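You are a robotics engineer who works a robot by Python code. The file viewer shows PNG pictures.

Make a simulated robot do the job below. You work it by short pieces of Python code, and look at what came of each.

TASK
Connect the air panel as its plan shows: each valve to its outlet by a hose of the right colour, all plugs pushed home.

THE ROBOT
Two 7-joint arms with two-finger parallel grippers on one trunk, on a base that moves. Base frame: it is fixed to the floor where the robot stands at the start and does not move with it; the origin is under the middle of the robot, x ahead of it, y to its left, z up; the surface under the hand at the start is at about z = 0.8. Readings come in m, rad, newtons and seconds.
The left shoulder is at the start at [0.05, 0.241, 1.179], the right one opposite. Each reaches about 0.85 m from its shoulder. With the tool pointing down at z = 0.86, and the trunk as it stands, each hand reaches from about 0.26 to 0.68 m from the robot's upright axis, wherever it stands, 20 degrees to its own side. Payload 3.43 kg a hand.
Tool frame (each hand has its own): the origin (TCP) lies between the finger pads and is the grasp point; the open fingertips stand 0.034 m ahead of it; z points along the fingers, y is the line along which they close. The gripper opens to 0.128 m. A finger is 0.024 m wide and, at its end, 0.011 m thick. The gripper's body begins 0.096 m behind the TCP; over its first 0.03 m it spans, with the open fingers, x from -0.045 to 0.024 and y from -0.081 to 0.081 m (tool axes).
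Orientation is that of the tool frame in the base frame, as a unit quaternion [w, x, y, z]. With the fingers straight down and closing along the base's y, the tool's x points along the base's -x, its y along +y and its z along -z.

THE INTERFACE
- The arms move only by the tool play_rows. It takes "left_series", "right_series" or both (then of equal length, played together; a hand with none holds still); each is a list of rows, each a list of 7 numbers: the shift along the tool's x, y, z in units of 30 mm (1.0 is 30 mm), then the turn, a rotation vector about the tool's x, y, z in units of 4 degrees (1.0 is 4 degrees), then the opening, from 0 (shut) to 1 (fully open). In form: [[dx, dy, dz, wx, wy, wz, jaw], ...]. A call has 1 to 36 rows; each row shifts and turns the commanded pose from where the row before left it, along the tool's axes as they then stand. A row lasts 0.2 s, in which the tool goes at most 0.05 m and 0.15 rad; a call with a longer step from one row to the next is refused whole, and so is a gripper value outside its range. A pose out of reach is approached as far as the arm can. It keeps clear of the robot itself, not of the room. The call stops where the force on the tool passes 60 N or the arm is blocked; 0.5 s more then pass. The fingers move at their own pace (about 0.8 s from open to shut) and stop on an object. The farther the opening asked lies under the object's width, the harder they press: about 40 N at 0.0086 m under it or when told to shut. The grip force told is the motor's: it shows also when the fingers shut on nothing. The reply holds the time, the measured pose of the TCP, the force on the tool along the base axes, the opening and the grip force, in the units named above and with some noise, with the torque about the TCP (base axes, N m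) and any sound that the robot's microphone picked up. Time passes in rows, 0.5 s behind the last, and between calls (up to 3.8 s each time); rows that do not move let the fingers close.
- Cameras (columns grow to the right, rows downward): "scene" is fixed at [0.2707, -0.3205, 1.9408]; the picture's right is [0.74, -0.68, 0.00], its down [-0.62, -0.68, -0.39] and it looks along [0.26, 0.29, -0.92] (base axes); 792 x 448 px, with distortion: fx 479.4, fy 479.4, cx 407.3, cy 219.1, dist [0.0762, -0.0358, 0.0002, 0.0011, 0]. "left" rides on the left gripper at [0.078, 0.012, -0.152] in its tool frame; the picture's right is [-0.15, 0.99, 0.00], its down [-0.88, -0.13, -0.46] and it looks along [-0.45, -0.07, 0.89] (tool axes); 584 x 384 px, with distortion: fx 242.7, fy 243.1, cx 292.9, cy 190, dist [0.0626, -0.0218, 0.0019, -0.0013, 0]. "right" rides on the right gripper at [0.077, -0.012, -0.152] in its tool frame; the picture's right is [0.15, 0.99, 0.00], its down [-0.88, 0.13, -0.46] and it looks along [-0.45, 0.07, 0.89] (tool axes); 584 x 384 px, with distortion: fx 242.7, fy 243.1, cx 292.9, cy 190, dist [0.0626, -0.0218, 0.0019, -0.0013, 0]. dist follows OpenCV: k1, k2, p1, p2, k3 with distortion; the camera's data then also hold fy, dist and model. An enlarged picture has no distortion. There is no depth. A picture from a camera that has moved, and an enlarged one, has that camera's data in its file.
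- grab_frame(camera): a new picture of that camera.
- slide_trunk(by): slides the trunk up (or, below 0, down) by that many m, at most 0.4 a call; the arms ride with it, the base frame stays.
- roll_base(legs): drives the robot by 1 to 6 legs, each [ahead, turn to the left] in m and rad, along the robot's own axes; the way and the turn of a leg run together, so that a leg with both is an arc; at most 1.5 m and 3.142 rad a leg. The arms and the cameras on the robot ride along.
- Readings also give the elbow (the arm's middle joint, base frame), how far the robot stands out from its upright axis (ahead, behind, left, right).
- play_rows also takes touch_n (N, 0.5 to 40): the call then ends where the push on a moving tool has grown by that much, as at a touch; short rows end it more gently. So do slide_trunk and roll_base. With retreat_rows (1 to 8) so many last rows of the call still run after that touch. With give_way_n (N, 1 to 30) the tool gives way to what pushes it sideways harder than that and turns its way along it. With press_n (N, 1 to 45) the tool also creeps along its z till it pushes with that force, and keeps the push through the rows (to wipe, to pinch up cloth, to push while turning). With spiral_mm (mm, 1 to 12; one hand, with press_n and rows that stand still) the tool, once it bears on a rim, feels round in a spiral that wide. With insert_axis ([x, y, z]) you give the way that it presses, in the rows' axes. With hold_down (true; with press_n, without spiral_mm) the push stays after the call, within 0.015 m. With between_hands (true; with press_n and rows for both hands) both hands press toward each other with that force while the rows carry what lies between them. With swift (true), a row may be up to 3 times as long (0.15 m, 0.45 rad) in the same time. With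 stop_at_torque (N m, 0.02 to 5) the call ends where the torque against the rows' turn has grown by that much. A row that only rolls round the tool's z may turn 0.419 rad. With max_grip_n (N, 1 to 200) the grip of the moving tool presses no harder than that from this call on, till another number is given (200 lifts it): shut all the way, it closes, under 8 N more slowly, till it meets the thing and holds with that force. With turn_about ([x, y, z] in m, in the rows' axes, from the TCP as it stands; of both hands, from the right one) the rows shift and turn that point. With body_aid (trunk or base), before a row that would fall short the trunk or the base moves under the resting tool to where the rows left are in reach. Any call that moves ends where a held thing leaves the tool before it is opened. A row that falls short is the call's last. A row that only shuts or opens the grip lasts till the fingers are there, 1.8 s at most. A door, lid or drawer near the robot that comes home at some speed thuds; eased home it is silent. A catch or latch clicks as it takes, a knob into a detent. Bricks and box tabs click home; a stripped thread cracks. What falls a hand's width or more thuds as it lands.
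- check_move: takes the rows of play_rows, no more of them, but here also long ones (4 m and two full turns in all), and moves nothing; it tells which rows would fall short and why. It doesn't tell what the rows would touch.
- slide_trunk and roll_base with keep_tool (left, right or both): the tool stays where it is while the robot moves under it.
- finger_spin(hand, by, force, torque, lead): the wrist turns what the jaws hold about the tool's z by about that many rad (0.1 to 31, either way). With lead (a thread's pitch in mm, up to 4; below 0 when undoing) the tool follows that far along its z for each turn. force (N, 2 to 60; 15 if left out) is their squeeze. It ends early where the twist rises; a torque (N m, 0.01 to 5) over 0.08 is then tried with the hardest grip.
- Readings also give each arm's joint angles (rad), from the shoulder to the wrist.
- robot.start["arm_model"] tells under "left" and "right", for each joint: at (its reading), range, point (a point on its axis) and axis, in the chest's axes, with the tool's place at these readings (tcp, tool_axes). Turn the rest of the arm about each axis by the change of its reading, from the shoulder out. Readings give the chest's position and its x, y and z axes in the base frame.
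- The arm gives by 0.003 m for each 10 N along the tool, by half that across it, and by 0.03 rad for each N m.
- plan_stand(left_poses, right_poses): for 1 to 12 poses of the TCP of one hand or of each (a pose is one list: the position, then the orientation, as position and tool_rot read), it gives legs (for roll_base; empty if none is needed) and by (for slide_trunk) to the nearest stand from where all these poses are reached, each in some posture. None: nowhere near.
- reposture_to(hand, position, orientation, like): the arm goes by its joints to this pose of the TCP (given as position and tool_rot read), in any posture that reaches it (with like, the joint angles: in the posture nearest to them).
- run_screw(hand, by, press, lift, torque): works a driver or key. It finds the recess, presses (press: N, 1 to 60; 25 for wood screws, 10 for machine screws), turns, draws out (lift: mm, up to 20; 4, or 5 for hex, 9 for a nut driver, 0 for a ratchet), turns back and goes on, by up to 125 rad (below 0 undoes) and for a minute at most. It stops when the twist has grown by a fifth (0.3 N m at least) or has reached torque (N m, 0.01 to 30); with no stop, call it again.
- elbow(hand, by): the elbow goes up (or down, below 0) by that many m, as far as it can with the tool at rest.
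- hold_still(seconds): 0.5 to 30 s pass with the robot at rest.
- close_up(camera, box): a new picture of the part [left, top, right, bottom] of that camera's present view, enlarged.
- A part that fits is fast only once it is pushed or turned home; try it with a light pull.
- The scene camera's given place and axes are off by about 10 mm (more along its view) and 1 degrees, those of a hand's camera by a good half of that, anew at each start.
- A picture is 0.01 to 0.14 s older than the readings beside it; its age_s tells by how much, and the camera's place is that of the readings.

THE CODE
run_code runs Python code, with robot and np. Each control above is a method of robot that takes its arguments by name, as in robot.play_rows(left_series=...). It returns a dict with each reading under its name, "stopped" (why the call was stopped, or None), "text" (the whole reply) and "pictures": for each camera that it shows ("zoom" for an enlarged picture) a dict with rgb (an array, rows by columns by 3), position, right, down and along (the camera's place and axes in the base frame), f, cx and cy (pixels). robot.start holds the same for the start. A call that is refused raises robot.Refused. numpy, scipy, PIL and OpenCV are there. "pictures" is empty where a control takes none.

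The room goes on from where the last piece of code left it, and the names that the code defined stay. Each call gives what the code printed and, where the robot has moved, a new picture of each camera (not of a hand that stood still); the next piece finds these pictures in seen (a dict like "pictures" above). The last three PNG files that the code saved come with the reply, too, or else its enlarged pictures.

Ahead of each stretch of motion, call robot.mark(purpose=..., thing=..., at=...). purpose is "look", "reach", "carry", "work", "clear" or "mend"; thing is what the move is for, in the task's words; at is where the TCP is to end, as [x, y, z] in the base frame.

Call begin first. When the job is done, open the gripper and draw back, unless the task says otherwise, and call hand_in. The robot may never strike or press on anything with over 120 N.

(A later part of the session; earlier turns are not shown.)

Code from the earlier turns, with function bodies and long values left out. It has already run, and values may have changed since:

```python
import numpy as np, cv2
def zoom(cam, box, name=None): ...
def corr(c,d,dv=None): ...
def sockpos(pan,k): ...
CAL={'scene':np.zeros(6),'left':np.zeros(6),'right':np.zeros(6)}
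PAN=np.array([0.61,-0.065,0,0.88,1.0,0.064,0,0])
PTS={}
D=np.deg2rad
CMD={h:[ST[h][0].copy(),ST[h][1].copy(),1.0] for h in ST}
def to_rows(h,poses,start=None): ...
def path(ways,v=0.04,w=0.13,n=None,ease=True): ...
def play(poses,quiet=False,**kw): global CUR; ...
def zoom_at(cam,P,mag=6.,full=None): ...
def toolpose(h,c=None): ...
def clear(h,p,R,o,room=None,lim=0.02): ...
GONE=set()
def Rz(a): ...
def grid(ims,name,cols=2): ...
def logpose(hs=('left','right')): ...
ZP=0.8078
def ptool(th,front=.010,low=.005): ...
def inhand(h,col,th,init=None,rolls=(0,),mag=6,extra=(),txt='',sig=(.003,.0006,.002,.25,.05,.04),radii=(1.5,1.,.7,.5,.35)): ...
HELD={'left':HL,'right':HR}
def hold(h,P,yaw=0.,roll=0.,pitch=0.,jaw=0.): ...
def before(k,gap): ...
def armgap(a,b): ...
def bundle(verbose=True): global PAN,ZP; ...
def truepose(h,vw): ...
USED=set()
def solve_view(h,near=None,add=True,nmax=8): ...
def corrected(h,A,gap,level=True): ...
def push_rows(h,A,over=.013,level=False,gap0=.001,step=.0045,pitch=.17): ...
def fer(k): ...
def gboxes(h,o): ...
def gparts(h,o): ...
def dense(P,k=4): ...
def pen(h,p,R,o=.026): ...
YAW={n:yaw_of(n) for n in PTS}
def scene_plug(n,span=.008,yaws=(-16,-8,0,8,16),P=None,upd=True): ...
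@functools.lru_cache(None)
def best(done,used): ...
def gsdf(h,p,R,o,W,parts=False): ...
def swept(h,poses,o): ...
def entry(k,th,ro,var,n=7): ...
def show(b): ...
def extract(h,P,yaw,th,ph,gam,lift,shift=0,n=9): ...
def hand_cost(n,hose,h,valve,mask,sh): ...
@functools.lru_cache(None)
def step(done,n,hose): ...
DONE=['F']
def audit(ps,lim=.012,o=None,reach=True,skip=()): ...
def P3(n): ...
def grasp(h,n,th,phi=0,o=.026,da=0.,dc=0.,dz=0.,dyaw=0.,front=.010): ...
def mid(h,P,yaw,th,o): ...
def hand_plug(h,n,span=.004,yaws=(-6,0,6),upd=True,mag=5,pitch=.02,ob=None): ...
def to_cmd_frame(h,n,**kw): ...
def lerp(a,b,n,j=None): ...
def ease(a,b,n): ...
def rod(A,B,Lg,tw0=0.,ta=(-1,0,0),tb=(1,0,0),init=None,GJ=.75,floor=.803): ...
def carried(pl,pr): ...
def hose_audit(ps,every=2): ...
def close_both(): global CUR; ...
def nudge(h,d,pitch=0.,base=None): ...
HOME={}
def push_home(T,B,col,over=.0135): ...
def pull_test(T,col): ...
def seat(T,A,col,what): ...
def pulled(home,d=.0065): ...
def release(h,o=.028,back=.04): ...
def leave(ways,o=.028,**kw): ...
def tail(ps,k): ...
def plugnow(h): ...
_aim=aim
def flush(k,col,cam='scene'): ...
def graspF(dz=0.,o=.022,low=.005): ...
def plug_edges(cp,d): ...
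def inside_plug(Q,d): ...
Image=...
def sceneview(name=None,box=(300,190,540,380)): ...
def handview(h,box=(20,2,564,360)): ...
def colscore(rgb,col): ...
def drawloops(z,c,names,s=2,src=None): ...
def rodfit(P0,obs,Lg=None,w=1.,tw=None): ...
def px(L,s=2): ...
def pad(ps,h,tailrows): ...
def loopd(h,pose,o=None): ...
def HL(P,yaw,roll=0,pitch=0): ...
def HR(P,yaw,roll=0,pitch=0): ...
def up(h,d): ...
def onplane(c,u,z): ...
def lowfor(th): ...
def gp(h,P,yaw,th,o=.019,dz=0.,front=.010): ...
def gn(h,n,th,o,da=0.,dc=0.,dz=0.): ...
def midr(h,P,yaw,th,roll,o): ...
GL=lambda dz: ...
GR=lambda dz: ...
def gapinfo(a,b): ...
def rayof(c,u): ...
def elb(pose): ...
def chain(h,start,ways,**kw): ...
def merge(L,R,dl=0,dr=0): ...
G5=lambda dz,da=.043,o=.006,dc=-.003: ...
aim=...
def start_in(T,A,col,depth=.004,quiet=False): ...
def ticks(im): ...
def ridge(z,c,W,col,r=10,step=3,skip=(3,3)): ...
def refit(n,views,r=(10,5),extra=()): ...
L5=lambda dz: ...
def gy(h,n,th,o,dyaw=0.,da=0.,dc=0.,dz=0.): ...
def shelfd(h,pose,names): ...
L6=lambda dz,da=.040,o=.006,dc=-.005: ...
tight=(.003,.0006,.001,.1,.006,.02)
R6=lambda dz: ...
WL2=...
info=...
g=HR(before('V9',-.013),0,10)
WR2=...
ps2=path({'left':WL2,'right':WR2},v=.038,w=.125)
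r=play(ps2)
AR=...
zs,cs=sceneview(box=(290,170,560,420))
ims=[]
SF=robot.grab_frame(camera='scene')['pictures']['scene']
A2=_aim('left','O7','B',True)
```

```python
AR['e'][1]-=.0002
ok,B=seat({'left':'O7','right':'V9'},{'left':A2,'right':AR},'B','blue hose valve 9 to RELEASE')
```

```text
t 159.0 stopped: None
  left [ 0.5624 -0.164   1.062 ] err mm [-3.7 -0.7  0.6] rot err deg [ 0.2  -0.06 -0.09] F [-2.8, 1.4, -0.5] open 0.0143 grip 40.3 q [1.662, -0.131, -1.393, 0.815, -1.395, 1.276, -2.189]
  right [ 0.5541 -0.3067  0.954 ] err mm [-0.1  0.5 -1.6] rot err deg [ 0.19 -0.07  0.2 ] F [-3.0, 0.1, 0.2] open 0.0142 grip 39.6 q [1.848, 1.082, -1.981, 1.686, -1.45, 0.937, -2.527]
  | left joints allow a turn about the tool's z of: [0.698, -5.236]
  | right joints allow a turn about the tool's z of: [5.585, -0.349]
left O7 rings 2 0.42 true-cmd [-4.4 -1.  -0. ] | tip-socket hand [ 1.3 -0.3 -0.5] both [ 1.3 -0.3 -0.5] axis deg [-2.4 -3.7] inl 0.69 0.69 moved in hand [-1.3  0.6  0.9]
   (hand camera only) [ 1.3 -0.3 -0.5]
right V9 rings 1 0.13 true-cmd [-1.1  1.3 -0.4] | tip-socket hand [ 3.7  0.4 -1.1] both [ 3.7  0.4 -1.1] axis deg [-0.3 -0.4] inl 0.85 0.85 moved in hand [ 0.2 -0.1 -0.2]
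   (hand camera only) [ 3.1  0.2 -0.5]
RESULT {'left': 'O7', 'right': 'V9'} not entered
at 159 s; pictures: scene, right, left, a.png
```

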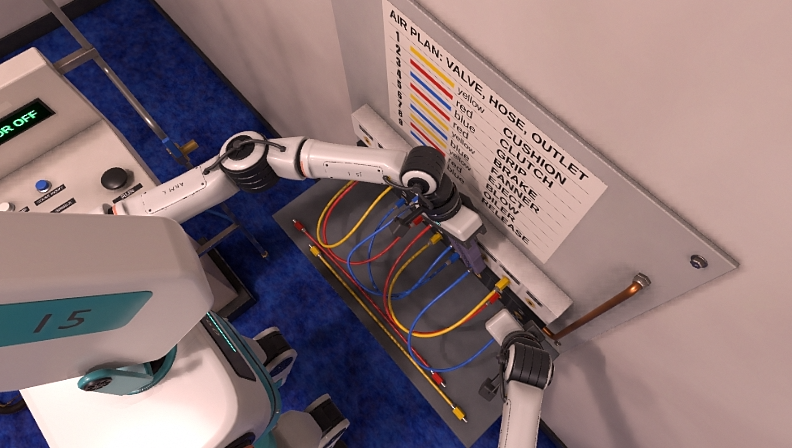

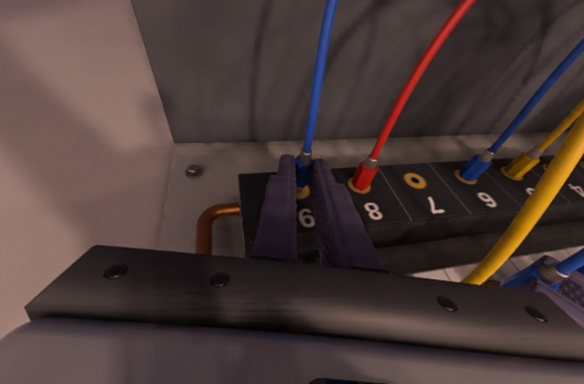

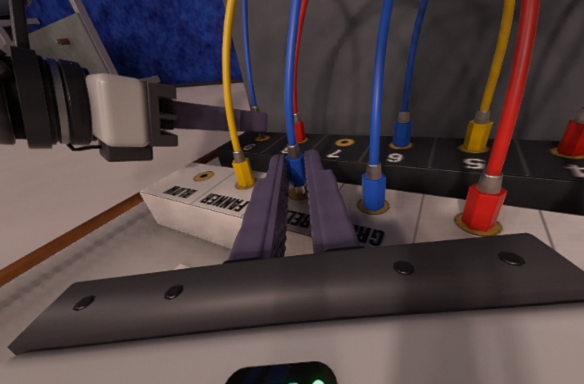

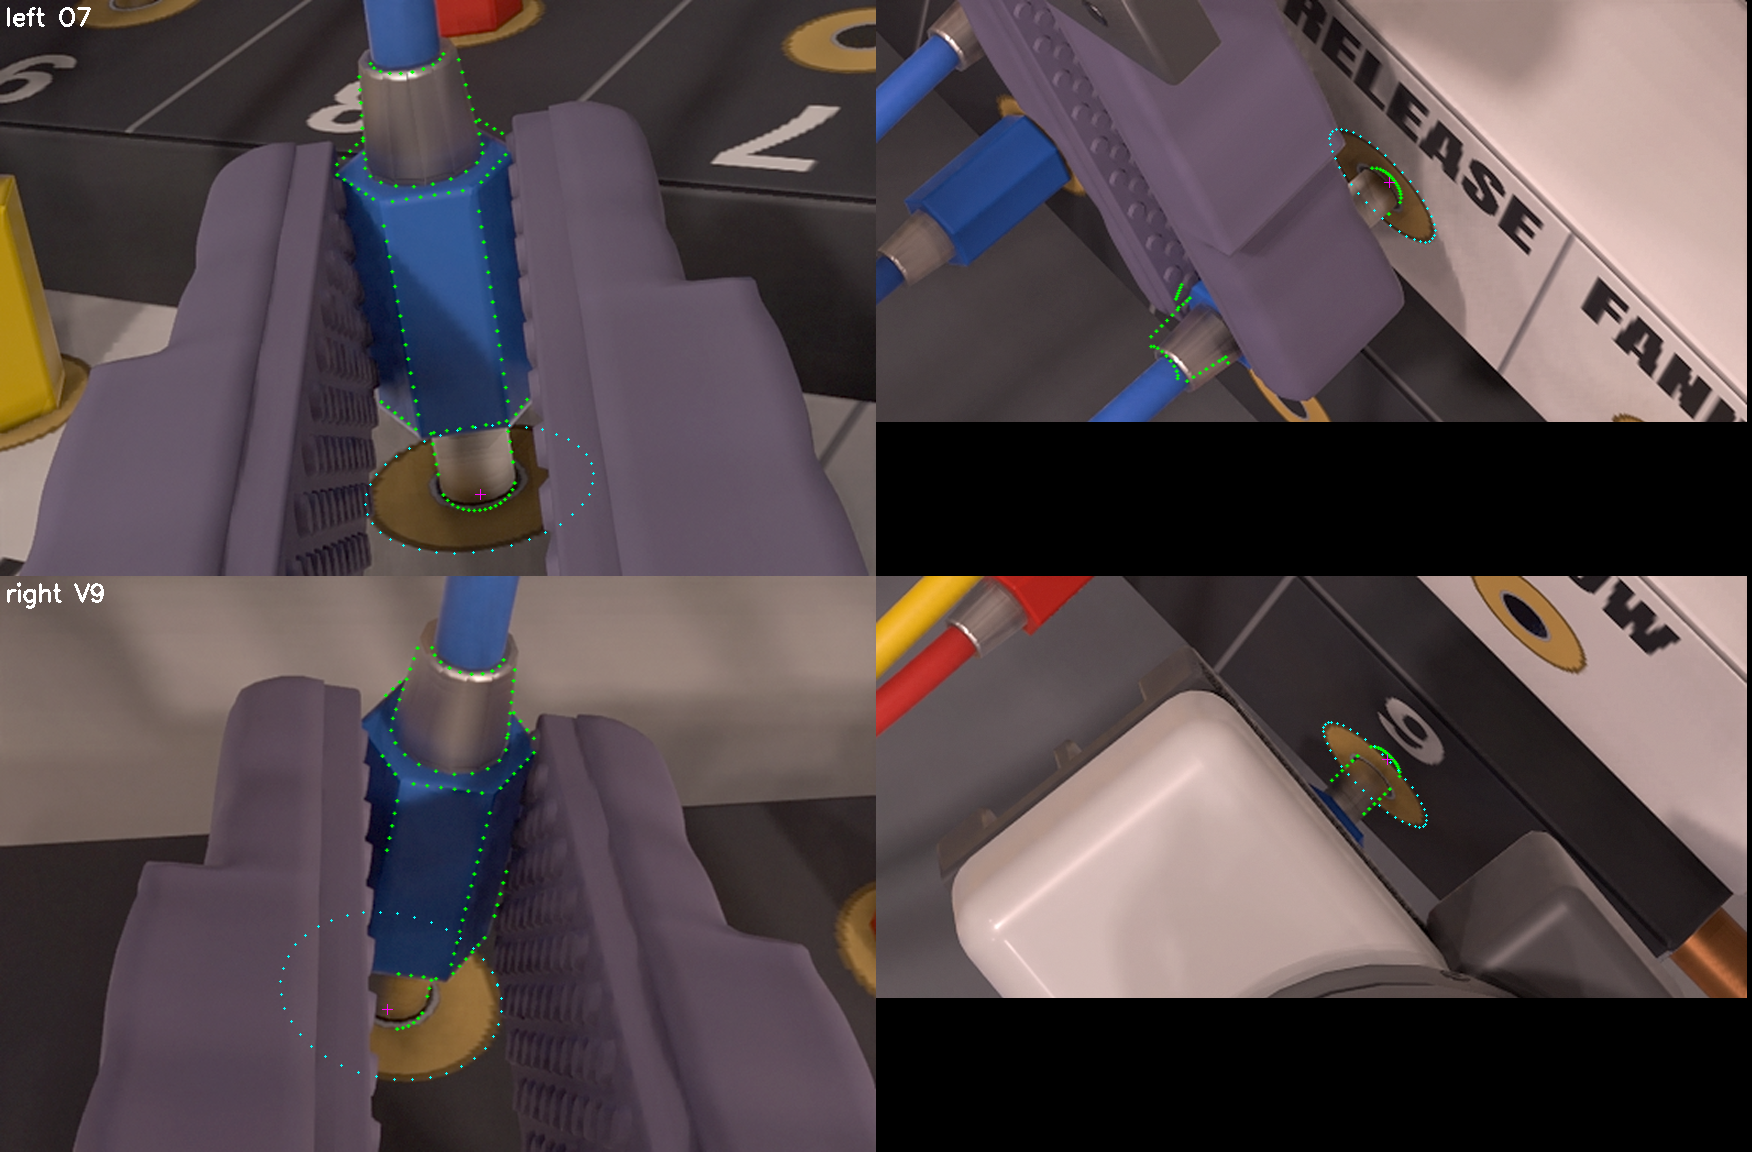

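```python
T={'left':'O7','right':'V9'}; B['left']['e'][0]=.0028
ok,snaps,B=push_home(T,B,'B'); print(ok,snaps)
if snaps==2:
    robot.mark(purpose='work',thing='blue hose valve 9 to RELEASE, light pull',at=pulled(HOME['left'])[0].tolist())
    ok,B=pull_test(T,'B'); print('holds',ok)
grid(sum([B[h]['ims'] for h in T],[]),'a.png')
```

```text
t 160.3 stopped: None
  left [ 0.5731 -0.1639  1.0621] err mm [-14.3  -0.5   0.9] rot err deg [ 0.67  1.39 -0.8 ] F [-18.0, 6.0, -3.3] open 0.0143 grip 39.8 q [1.663, -0.183, -1.389, 0.689, -1.386, 1.29, -2.258]
  right [ 0.5649 -0.3054  0.9553] err mm [-10.    1.7   0.1] rot err deg [-0.08  1.6   0.83] F [-21.9, -0.2, 2.9] open 0.0142 grip 40.7 q [1.824, 1.042, -1.969, 1.621, -1.428, 0.939, -2.56]
  | left joints allow a turn about the tool's z of: [0.698, -5.236]
  | right joints allow a turn about the tool's z of: [5.585, -0.349]
  | heard: snap, snap
left O7 rings 2 0.19 true-cmd [-15.6  -1.1   0.2] | tip-socket hand [12.7 -0.1  0.3] both [12.7 -0.1  0.3] axis deg [-0.5 -0.1] inl 0.86 0.86 moved in hand [-0.1 -0.   0. ]
   (hand camera only) [12.7 -0.1  0.3]
right V9 rings 1 0.11 true-cmd [-11.1   1.5  -0.6] | tip-socket hand [14.7  1.  -1.6] both [14.7  1.  -1.6] axis deg [0.1 0.1] inl 0.94 0.94 moved in hand [ 0.4  0.1 -0.3]
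   (hand camera only) [14.1  0.8 -1. ]
True 2
t 161.5 stopped: None
  left [ 0.5727 -0.1636  1.0617] err mm [ 4.4 -0.3  0.3] rot err deg [ 0.09 -0.73  0.08] F [8.5, -0.8, -0.2] open 0.0143 grip 39.5 q [1.663, -0.138, -1.393, 0.792, -1.401, 1.265, -2.203]
  right [ 0.5631 -0.306   0.9552] err mm [ 7.2  1.2 -0.4] rot err deg [ 0.19 -0.76  0.11] F [11.0, 1.0, -2.0] open 0.0142 grip 39.8 q [1.831, 1.075, -1.965, 1.67, -1.459, 0.927, -2.532]
  | left joints allow a turn about the tool's z of: [0.698, -5.236]
  | right joints allow a turn about the tool's z of: [5.585, -0.349]
left O7 rings 2 0.17 true-cmd [ 3.2 -0.8 -0.3] | tip-socket hand [12.6 -0.   0.4] both [12.6 -0.   0.4] axis deg [-0.4  0.4] inl 0.88 0.88 moved in hand [-0.1 -0.1  0.1]
   (hand camera only) [12.6 -0.   0.4]
right V9 rings 1 0.15 true-cmd [ 6.5  1.  -1.2] | tip-socket hand [13.9  0.6 -1.4] both [13.9  0.6 -1.4] axis deg [0.1 0.8] inl 0.9 0.9 moved in hand [ 0.6  0.2 -0.5]
   (hand camera only) [13.3  0.4 -0.8]
holds True
at 161 s; pictures: scene, right, left, a.png
```

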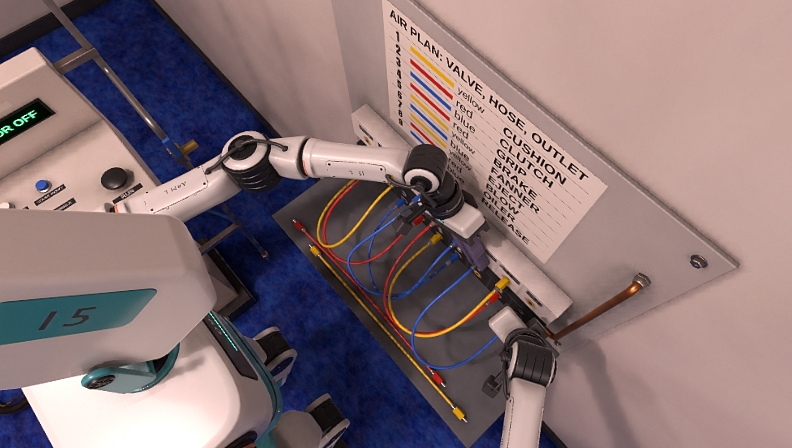

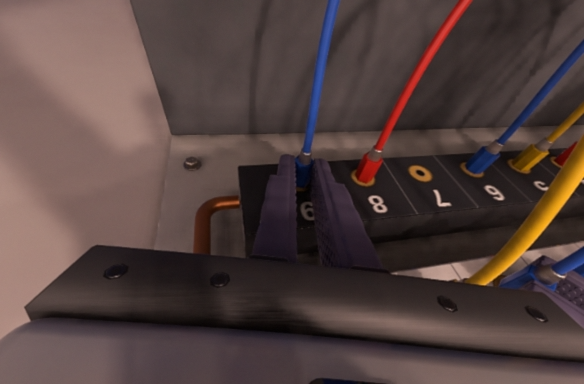

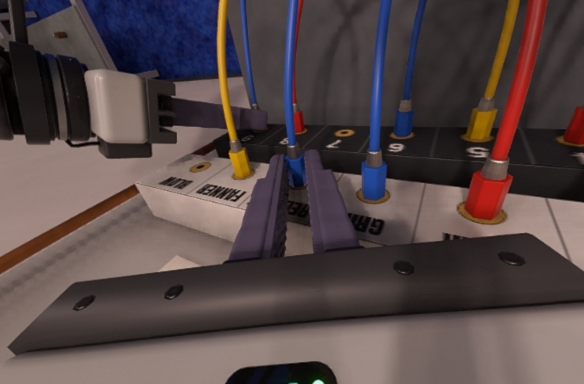

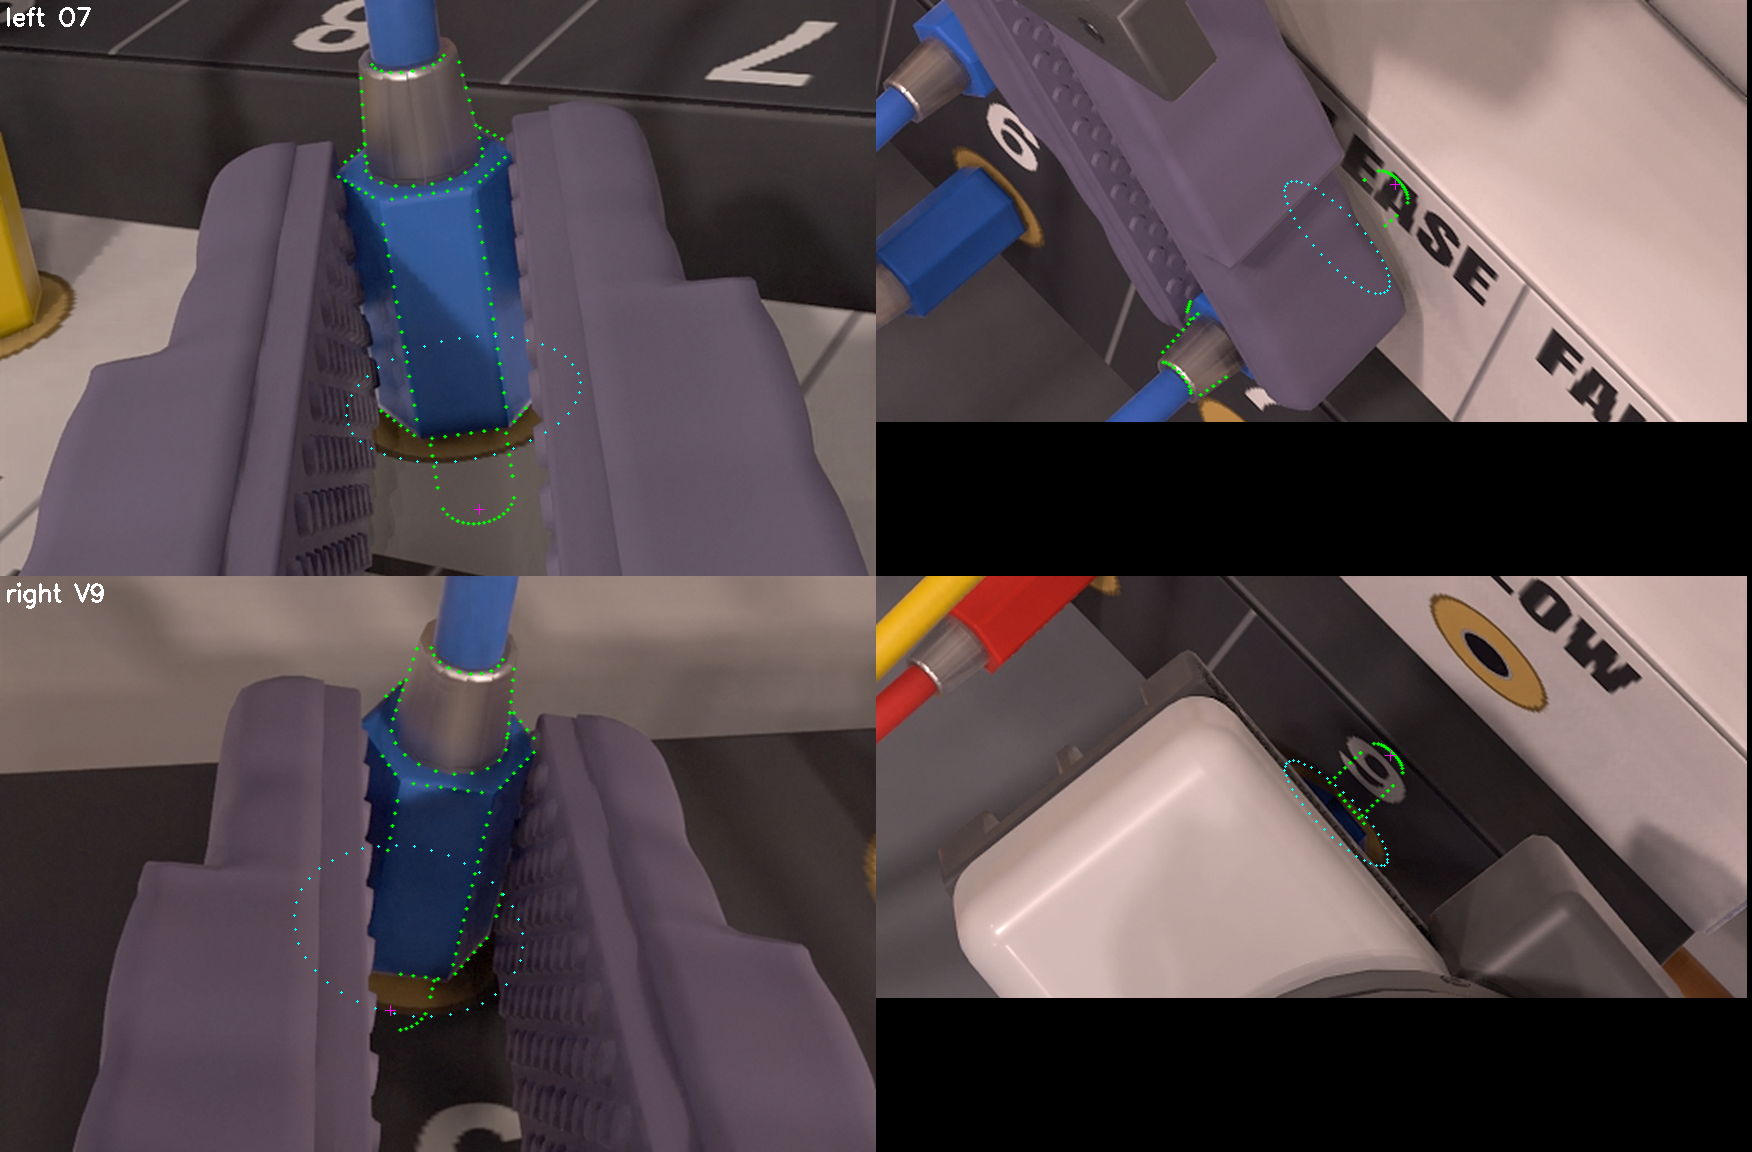

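```python
USED.update(T.values()); DONE.append('I'); GONE.add('h6')
SF=robot.grab_frame(camera='scene')['pictures']['scene']
zs,cs=sceneview(box=(280,190,550,425)); zl,cl=handview('left'); zr,cr=handview('right')
refit('I',[(zs,cs),(zr,cr)],r=(12,8,5)); refit('E',[(zs,cs),(zr,cr)],r=(7,5)); 
Image.fromarray(ticks(drawloops(zs,cs,DONE,2))).save('a.png')
ims=[scene_plug('h7L',P=[.382,.2256,ZP]),scene_plug('h8L'),scene_plug('h7R'),scene_plug('h8R')]; grid(ims,'b.png',2)
z=zoom('scene',[280,200,480,430]); c=corr(z,CAL['scene'])
for col in 'RY':
    u=np.argwhere(colscore(z['rgb'],col)); P=np.array([onplane(c,x[::-1],.804) for x in u[::2]]); P=P[(P[:,0]>.35)&(P[:,0]<.40)]
    print(col,[(y0,round(float(np.median(P[np.abs(P[:,1]-y0)<.004][:,0])),4)) for y0 in(.19,.16,.144,.12,.05,-.05,-.2,-.25,-.274,-.3,-.32) if (np.abs(P[:,1]-y0)<.004).sum()>3])
```

```text
I [27, 5] max res 0.7 [[0.555, -0.179, 1.036], [0.514, -0.178, 1.031], [0.474, -0.175, 1.021], [0.435, -0.174, 1.006], [0.401, -0.182, 0.985], [0.378, -0.205, 0.96], [0.376, -0.237, 0.934], [0.397, -0.267, 0.917], [0.433, -0.288, 0.911], [0.473, -0.297, 0.913], [0.514, -0.298, 0.921], [0.555, -0.299, 0.926]]
E [26, 3] max res 1.0 [[0.555, -0.239, 1.036], [0.514, -0.238, 1.029], [0.476, -0.236, 1.014], [0.44, -0.228, 0.995], [0.41, -0.208, 0.975], [0.391, -0.177, 0.955], [0.389, -0.139, 0.939], [0.403, -0.101, 0.929], [0.433, -0.074, 0.924], [0.472, -0.06, 0.923], [0.514, -0.057, 0.925], [0.555, -0.059, 0.926]]
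h7L [0.3778 0.2252 0.8081] moved [-4.2 -0.4] yaw 93.7 0.92
h8L [0.3673 0.144  0.808 ] moved [ 0. -0.] yaw 91.0 0.88
h7R [ 0.3899 -0.2735  0.808 ] moved [-0.  0.] yaw -90.0 0.91
h8R [ 0.3759 -0.3551  0.808 ] moved [0. 0.] yaw -88.9 0.91
R [(0.19, 0.3804), (0.16, 0.383), (0.144, 0.3842), (0.12, 0.3884), (0.05, 0.3884), (-0.05, 0.3894), (-0.25, 0.3902), (-0.274, 0.3897)]
Y [(0.16, 0.3724), (0.144, 0.372), (0.12, 0.3674), (0.05, 0.3684), (-0.05, 0.3701), (-0.2, 0.3729), (-0.25, 0.3736), (-0.274, 0.374), (-0.3, 0.3746), (-0.32, 0.3752)]
at 161 s; pictures: a.png, b.png
```

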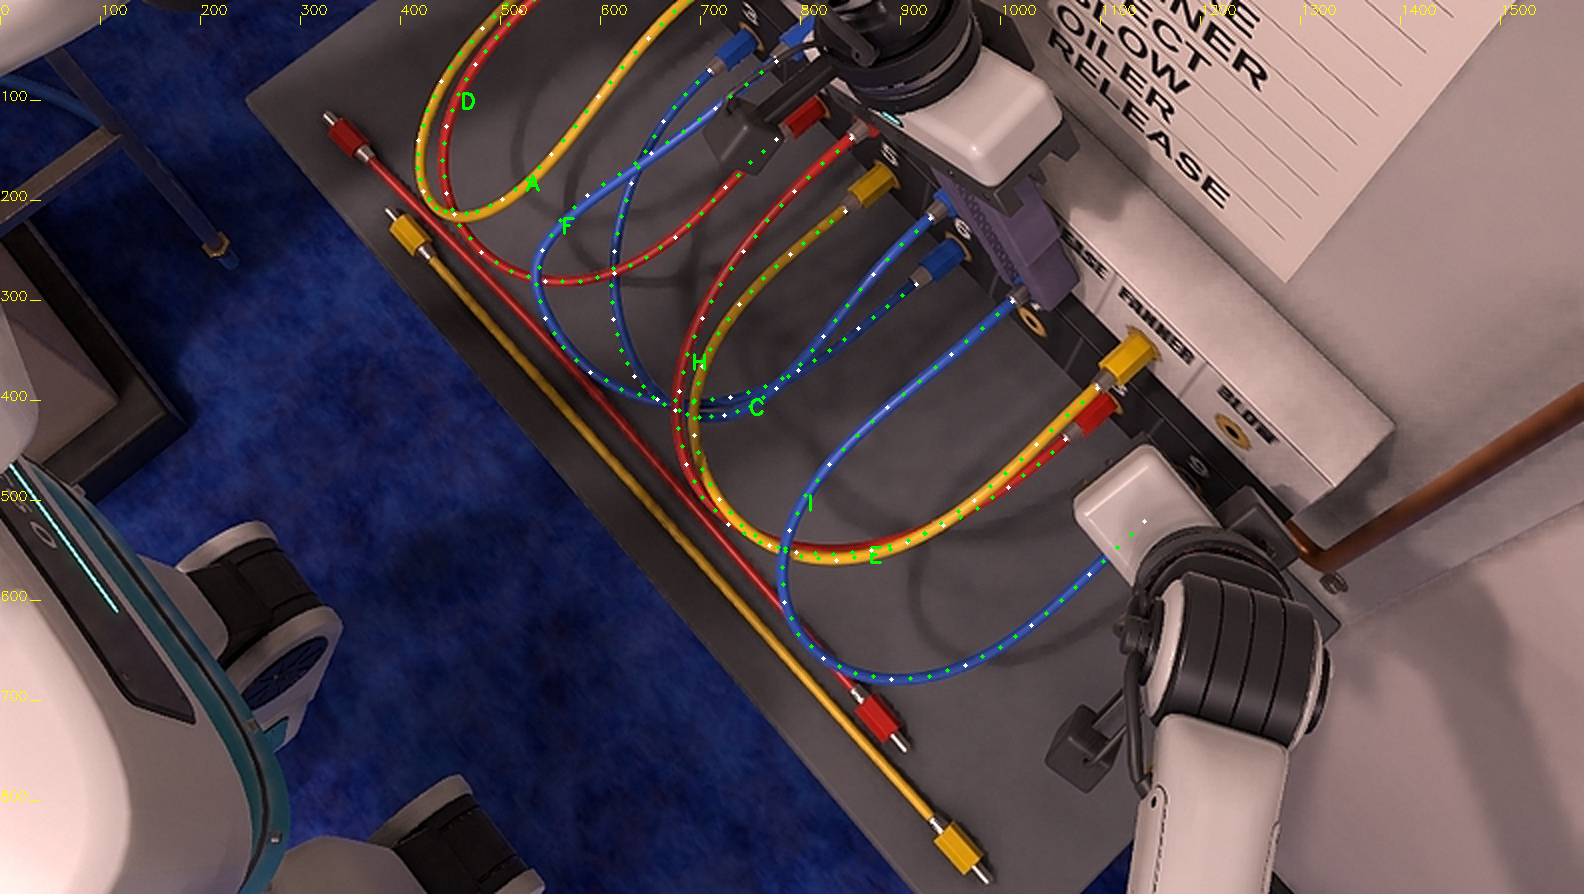

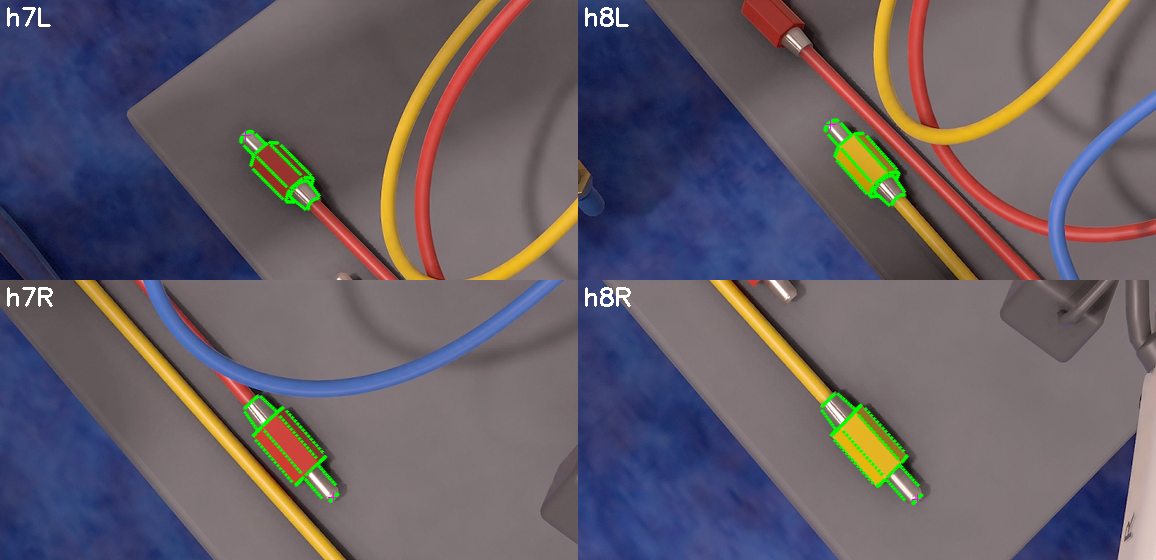

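```python
L7=lambda dz: gp('left',PTS['h7L'],np.rad2deg(YAW['h7L']),21,.026,dz=dz,front=.0102)
R7=lambda dz,da=.042,dc=-.010: gn('right','h7R',6,.0195,da=da,dc=dc,dz=dz)
for dz in(.07,.04,.02,0): print(dz,elb(L7(dz)),loopd('left',L7(dz)),loopd('right',R7(dz)))
for da in(.028,.014,0): print('da',da,loopd('right',R7(0,da,-.001)))
L_=leave({'left':[midr('left',(.525,-.115,1.10),6,9,-20,.026),midr('left',(.46,.03,1.09),26,14,-4,.026),mid('left',(.40,.18,1.03),64,18,.026),mid('left',(.379,.226,.955),89,21,.026),L7(.07)]},o=.026,v=.047,w=.14)['left']
R_=leave({'right':[midr('right',(.515,-.325,.98),-24,16,8,.024),mid('right',(.44,-.335,.965),-62,9,.021),mid('right',(.403,-.322,.93),-86,6,.0195),R7(.09,.045),R7(.055,.043)]},o=.026,v=.038,w=.125)['right']
ps=merge(L_,R_); print(len(L_),len(R_))
audit(tail(ps,3),reach=False); print(robot.check_move(**{h+'_series':to_rows(h,ps[h]) for h in ps})['text'])
for i in range(len(ps['left'])): print(i,elb(ps['left'][i]),gapinfo(ps['left'][i],ps['right'][i])[0],loopd('left',ps['left'][i]),loopd('right',ps['right'][i]))
```

```text
0.07 71 {'D': {'body': 24}, 'A': {'f3': 31}} {'I': {'f1': 11, 'f3': 9}}
0.04 71 {'D': {'body': 14, 'wrist': 22}, 'A': {'f3': 21, 'cam': 10}} {'I': {'f1': 24, 'f3': 4, 'cam': 26}}
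0.02 72 {'D': {'body': 14, 'cam': 22, 'stalk': 29, 'wrist': 15}, 'A': {'f3': 15, 'body': 25, 'cam': -3, 'stalk': 27}} {'E': {'cam': 17, 'stalk': 29}, 'I': {'f3': 2, 'body': 30, 'cam': 14}}
0 73 {'D': {'body': 19, 'cam': 7, 'stalk': 15, 'wrist': 9}, 'A': {'f3': 8, 'body': 5, 'cam': -10, 'stalk': 13, 'wrist': 20}} {'E': {'cam': 1, 'stalk': 20}, 'I': {'f3': 0, 'body': 12, 'cam': 2, 'stalk': 31, 'wrist': 31}}
da 0.028 {'E': {'cam': 7, 'stalk': 19, 'wrist': 29}, 'I': {'f3': -7, 'body': 6, 'cam': -5, 'stalk': 21, 'wrist': 24}}
da 0.014 {'E': {'body': 23, 'cam': 8, 'stalk': 17, 'wrist': 17}, 'H': {'body': 26}, 'I': {'f3': -15, 'body': 0, 'lump': 31, 'cam': -4, 'stalk': 10, 'wrist': 18}}
da 0 {'E': {'body': 12, 'cam': 11, 'stalk': 18, 'wrist': 6}, 'H': {'body': 16}, 'I': {'f3': -15, 'body': -6, 'lump': 24, 'cam': -4, 'stalk': 3, 'wrist': 12}}
22 20
left 19 rows; room {} loops {}
right 19 rows; room {} loops {'I': (7, 'f3', 16)}
hand gap 0.12 at 0
every row is in reach
0 316 (80, 'finger', 'body') {'C': {'f1': 25, 'f3': 21}, 'I': {'f1': 4}} {'I': {'f1': 0}}
1 316 (80, 'finger', 'body') {'C': {'f1': 25, 'f3': 21}, 'I': {'f1': 4}} {'I': {'f1': 0}}
2 305 (96, 'finger', 'body') {'C': {'f1': 26}, 'I': {'f1': 15}} {'I': {'f1': 13}}
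3 280 (118, 'finger', 'body') {'C': {'f1': 28}} {}
4 263 (132, 'finger', 'body') {} {}
5 248 (146, 'finger', 'body') {} {}
6 230 (167, 'body', 'wrist') {} {}
7 211 (181, 'body', 'wrist') {} {}
8 192 (198, 'body', 'wrist') {} {}
9 175 (213, 'body', 'wrist') {} {}
10 157 (229, 'body', 'wrist') {} {}
11 139 (245, 'cam', 'cam') {} {}
12 121 (249, 'cam', 'cam') {} {}
13 106 (254, 'cam', 'cam') {} {}
14 94 (256, 'cam', 'cam') {} {}
15 86 (255, 'cam', 'cam') {} {}
16 78 (254, 'cam', 'cam') {} {'I': {'f1': 26}}
17 72 (255, 'cam', 'cam') {} {'I': {'f1': 17}}
18 69 (259, 'cam', 'cam') {} {'I': {'f1': 12, 'f3': 10}}
19 70 (256, 'cam', 'cam') {} {'I': {'f1': 13, 'f3': 7}}
20 71 (252, 'cam', 'cam') {'D': {'body': 31}} {'I': {'f1': 13, 'f3': 7}}
21 71 (252, 'cam', 'cam') {'D': {'body': 24}, 'A': {'f3': 31}} {'I': {'f1': 13, 'f3': 7}}
at 161 s; pictures: scene
```

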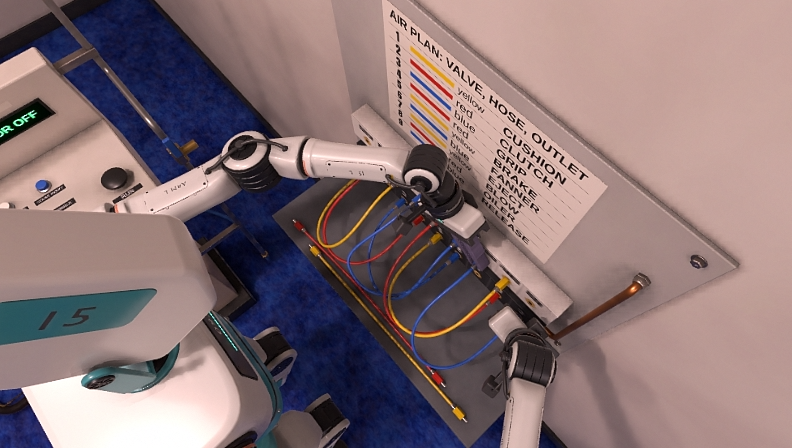

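```python
robot.mark(purpose='reach',thing='red hose for valve 2 to CLUTCH',at=L7(0)[0].tolist())
r=play(ps); print([l for l in r['text'].split('\n') if 'heard' in l],r['left_elbow'])
TRUE={n:PTS[n].copy() for n in('h7L','h7R')}
ims=[hand_plug('left','h7L',upd=False),hand_plug('right','h7R',upd=False)]; logpose()
zl,cl=handview('left'); zr,cr=handview('right')
grid(ims+[drawloops(zl,cl,DONE,1),drawloops(zr,cr,DONE,1)],'a.png',2)
SF=robot.grab_frame(camera='scene')['pictures']['scene']
grid([flush(k,c) for k,c in(('O7','B'),('V9','B'),('V8','R'),('O8','Y'))],'b.png',2)
```

```text
t 166.3 stopped: None
  left [0.3785 0.2125 0.9081] err mm [-0.2  0.4  0.1] rot err deg [ 0.37 -0.3  -0.19] F [0.4, 0.1, -0.3] open 0.0263 grip 0.0 q [1.773, 0.604, -1.976, 2.035, -1.595, 1.607, -0.11]
  right [ 0.402  -0.3104  0.8899] err mm [ 2.1  0.7 -2.1] rot err deg [0.09 0.09 0.09] F [0.3, -0.5, 0.1] open 0.0207 grip 0.0 q [1.92, 1.035, -2.182, 2.018, -1.604, 1.304, -0.63]
  | left joints allow a turn about the tool's z of: [2.793, -3.142]
  | right joints allow a turn about the tool's z of: [3.491, -2.269]
[] [0.3123, 0.3995, 1.2259]
left h7L [0.3786 0.2255 0.8067] moved [ 0.7  0.3 -1.2] yaw 93.7 pitch -0.8 162 0.86
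right h7R [ 0.3905 -0.2739  0.8078] moved [ 0.6 -0.3 -0.2] yaw -89.2 pitch 1.4 131 0.65
left cam-cmd [-0.2  0.  -1.5] read-cmd [-0.2  0.4  0.1] rot [ 0.2  -0.27 -0.22]
right cam-cmd [ 2.4  0.5 -1.1] read-cmd [ 2.1  0.7 -2.1] rot [0.07 0.14 0.02]
O7 gap to face mm 0.2 inl 0.9
V9 gap to face mm 0.7 inl 0.77
V8 gap to face mm 0.3 inl 0.77
O8 gap to face mm 0.4 inl 0.83
at 166 s; pictures: scene, right, left, a.png, b.png
```

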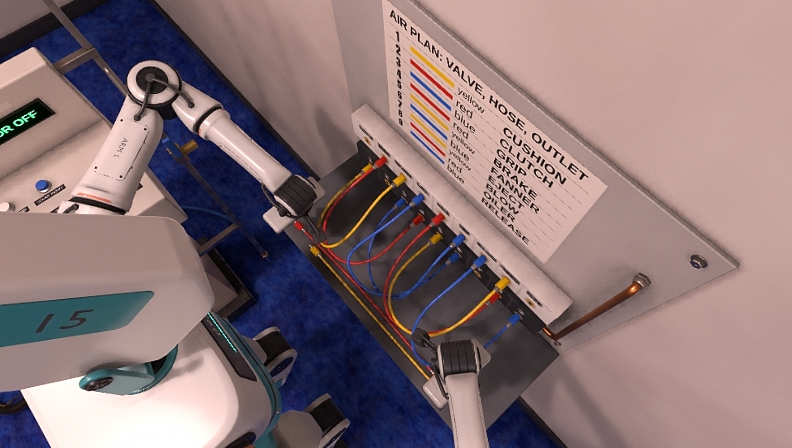

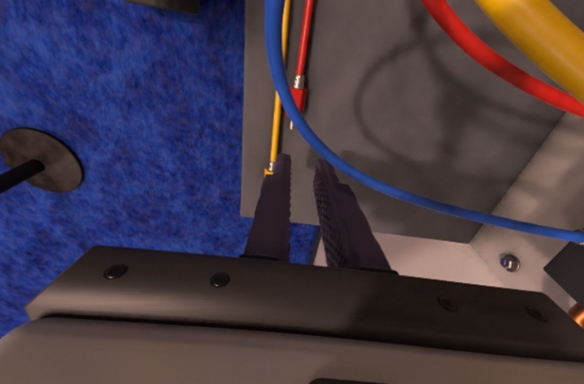

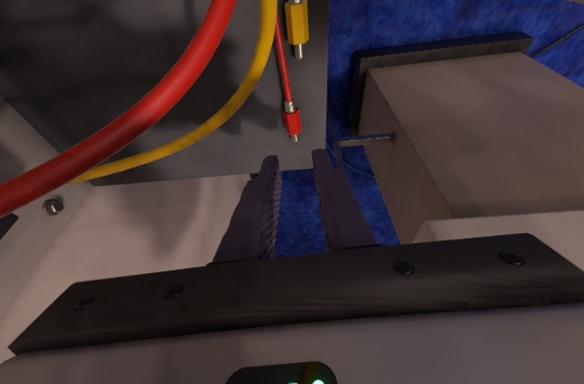

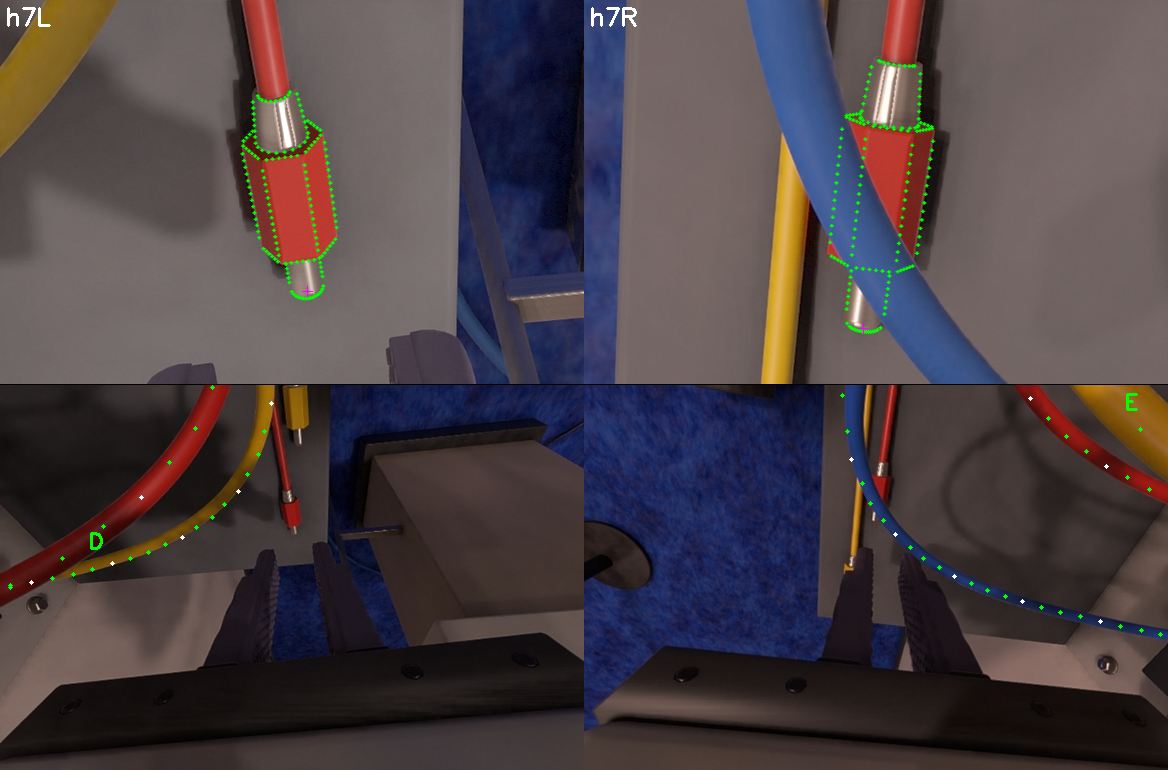

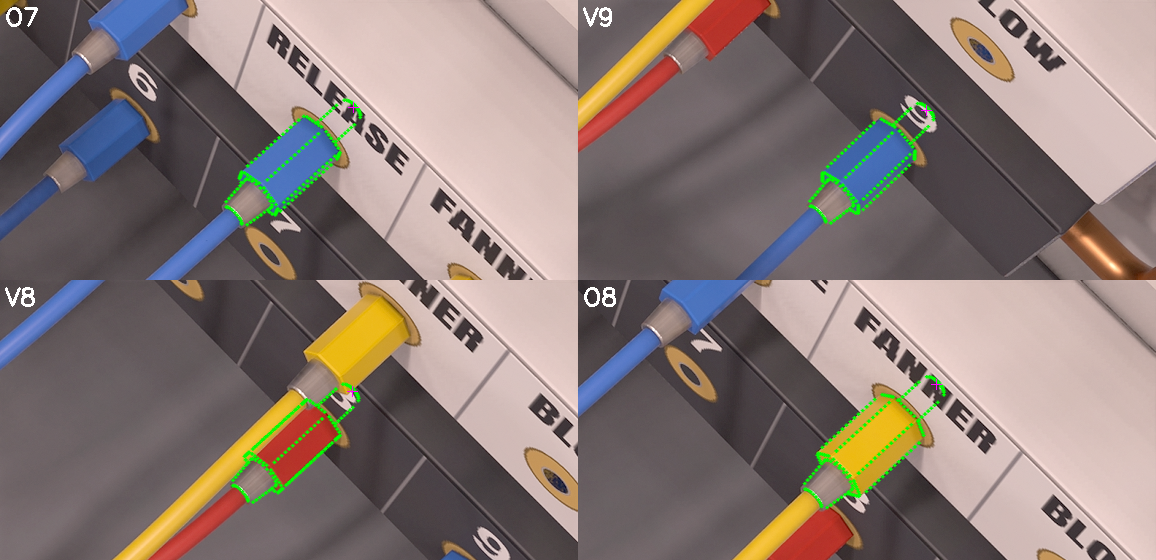

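```python
PTS['h7L']=np.array([.3786,.2254]); PTS['h7R']=np.array([.3903,-.2738]); YAW['h7R']=D(-90)
g0=R7(.0017,.043,-.0092); g1=R7(.0017,.036,.0016)
R_=ease(tuple(CMD['right']),g0,4)+lerp(g0,g1,3); gL=L7(-.0002); L_=ease(tuple(CMD['left']),gL,6)
robot.mark(purpose='reach',thing='red hose for valve 2 to CLUTCH',at=gL[0].tolist())
r=play(merge(L_,R_,dl=1)); print([l for l in r['text'].split('\n') if 'heard' in l]); logpose()
ims=[to_cmd_frame('left','h7L'),to_cmd_frame('right','h7R')]; print(PTS['h7L'],PTS['h7R'],CMD['right'][0]); grid(ims,'a.png',2)
for h in('left','right'): tp,tR=toolpose(h); print(h,'lowest finger corner z',(tp+tR@np.array([.012,0,.034]))[2])
```

```text
t 167.9 stopped: None
  left [0.3797 0.2115 0.8381] err mm [ 0.3 -0.7  0.3] rot err deg [ 0.36 -0.29 -0.27] F [1.1, -0.1, -0.3] open 0.0263 grip 0.1 q [1.641, 0.555, -2.068, 1.96, -1.735, 1.492, -0.082]
  right [ 0.3901 -0.3044  0.8373] err mm [ 1.4 -0.1 -1.4] rot err deg [0.   0.17 0.07] F [0.3, -0.1, -0.3] open 0.0207 grip 0.0 q [1.744, 1.018, -2.157, 2.014, -1.742, 1.223, -0.553]
  | left joints allow a turn about the tool's z of: [2.793, -3.142]
  | right joints allow a turn about the tool's z of: [3.491, -2.443]
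[]
left cam-cmd [-1.  -1.2 -0.9] read-cmd [ 0.3 -0.7  0.3] rot [ 0.27 -0.25 -0.29]
right cam-cmd [ 3.2  0.5 -3. ] read-cmd [ 1.4 -0.1 -1.4] rot [ 0.15  0.02 -0.07]
left h7L [0.3771 0.2242 0.8073] moved [-1.5 -1.2 -0.7] yaw 93.6 pitch -0.8 159 0.82
right h7R [ 0.3919 -0.2737  0.8082] moved [1.6 0.1 0.2] yaw -91.7 pitch -1.4 57 0.74
[0.3781 0.2254] [ 0.3886 -0.2742] [ 0.3887 -0.3043  0.8387]
left lowest finger corner z 0.8008292041060211
right lowest finger corner z 0.8006617576168342
at 168 s; pictures: scene, right, left, a.png
```

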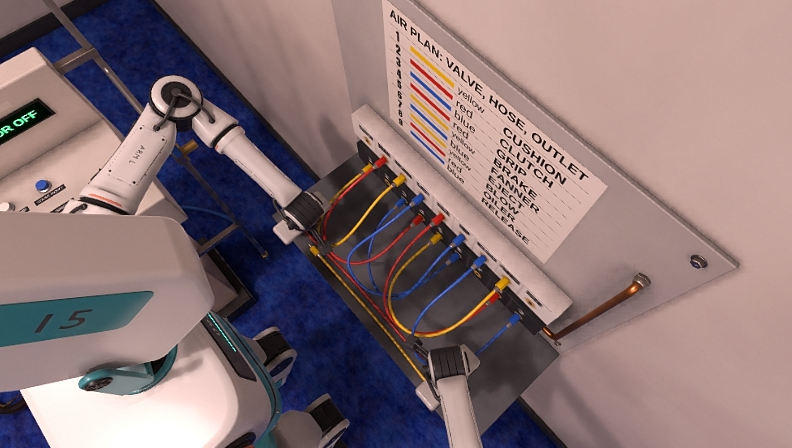

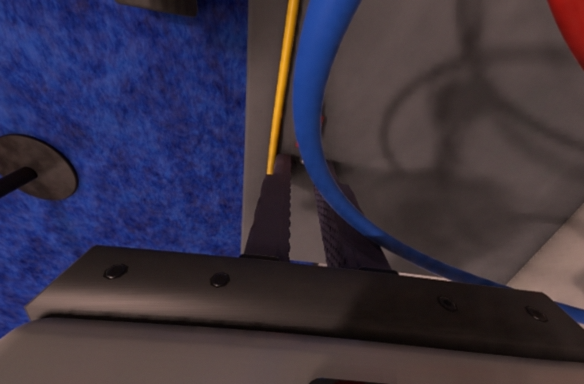

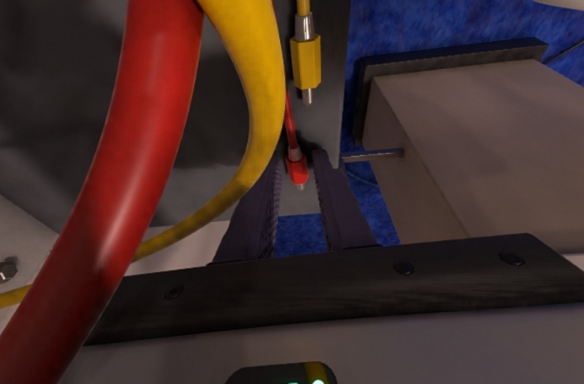

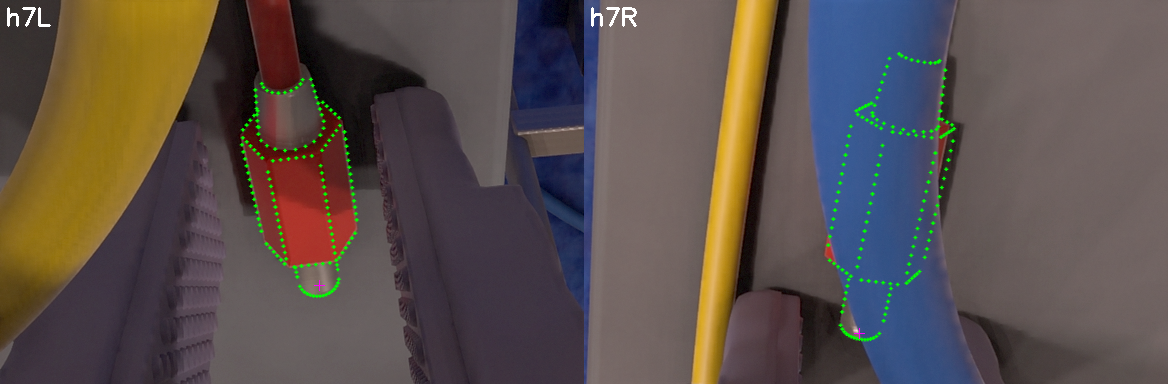

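```python
PTS['h7R']=np.array([.3885,-.2742]); YAW['h7R']=D(-90)
gR=R7(.002,-.0005,0.); robot.mark(purpose='reach',thing='red hose for valve 2 to CLUTCH',at=gR[0].tolist())
r=play({'right':ease(tuple(CMD['right']),gR,3)})
im=hand_plug('right','h7R',upd=False); logpose(('right',))
if np.abs(r['right_contact_force']).max()<5:
    r=close_both()
    HELD['left'],a=inhand('left','R',D(21),rolls=(0,)); HELD['right'],b=inhand('right','R',D(6),init=ptool(D(6)),sig=tight); grid([a,b],'a.png',2)
print([l for l in r['text'].split('\n') if 'heard' in l])
zs,cs=sceneview(box=(270,160,530,420)); Image.fromarray(drawloops(zs,cs,DONE,1.5)).save('b.png')
```

```text
t 168.9 stopped: None
  right [ 0.3897 -0.2679  0.837 ] err mm [ 1.2  0.3 -2. ] rot err deg [0.   0.17 0.07] F [0.3, 0.0, -0.2] open 0.0207 grip 0.1 q [1.717, 0.92, -2.124, 2.026, -1.735, 1.236, -0.447]
  | right joints allow a turn about the tool's z of: [3.491, -2.443]
right h7R [ 0.3904 -0.2733  0.8078] moved [ 1.9  0.9 -0.2] yaw -89.9 pitch -1.2 157 0.88
right cam-cmd [ 1.8  0.5 -2. ] read-cmd [ 1.2  0.3 -2. ] rot [0.11 0.11 0.16]
t 170.0 stopped: None
  left [0.3797 0.2115 0.8384] err mm [ 0.3 -0.7  0.6] rot err deg [ 0.12 -0.38 -0.28] F [0.0, 0.5, 0.0] open 0.0147 grip 40.3 q [1.641, 0.557, -2.068, 1.962, -1.737, 1.492, -0.082]
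  right [ 0.3895 -0.268   0.837 ] err mm [ 1.   0.2 -2. ] rot err deg [ 0.41 -0.24  0.09] F [-0.4, -0.8, -1.2] open 0.0144 grip 40.1 q [1.717, 0.929, -2.124, 2.033, -1.74, 1.229, -0.447]
  | left joints allow a turn about the tool's z of: [2.793, -3.142]
  | right joints allow a turn about the tool's z of: [3.491, -2.443]
left plug in tool [-1.6  0.2 33.1] vs plan (a,side,up) [-0.1  0.2  0.7] yaw 0.3 pitch 0.6 roll -1.3 126 0.83
right plug in tool [-3.  -0.6 30.1] vs plan (a,side,up) [ 0.6 -0.6  0.5] yaw -0.6 pitch 0.0 roll -1.2 110 0.75
[]
at 170 s; pictures: scene, right, left, a.png, b.png
```

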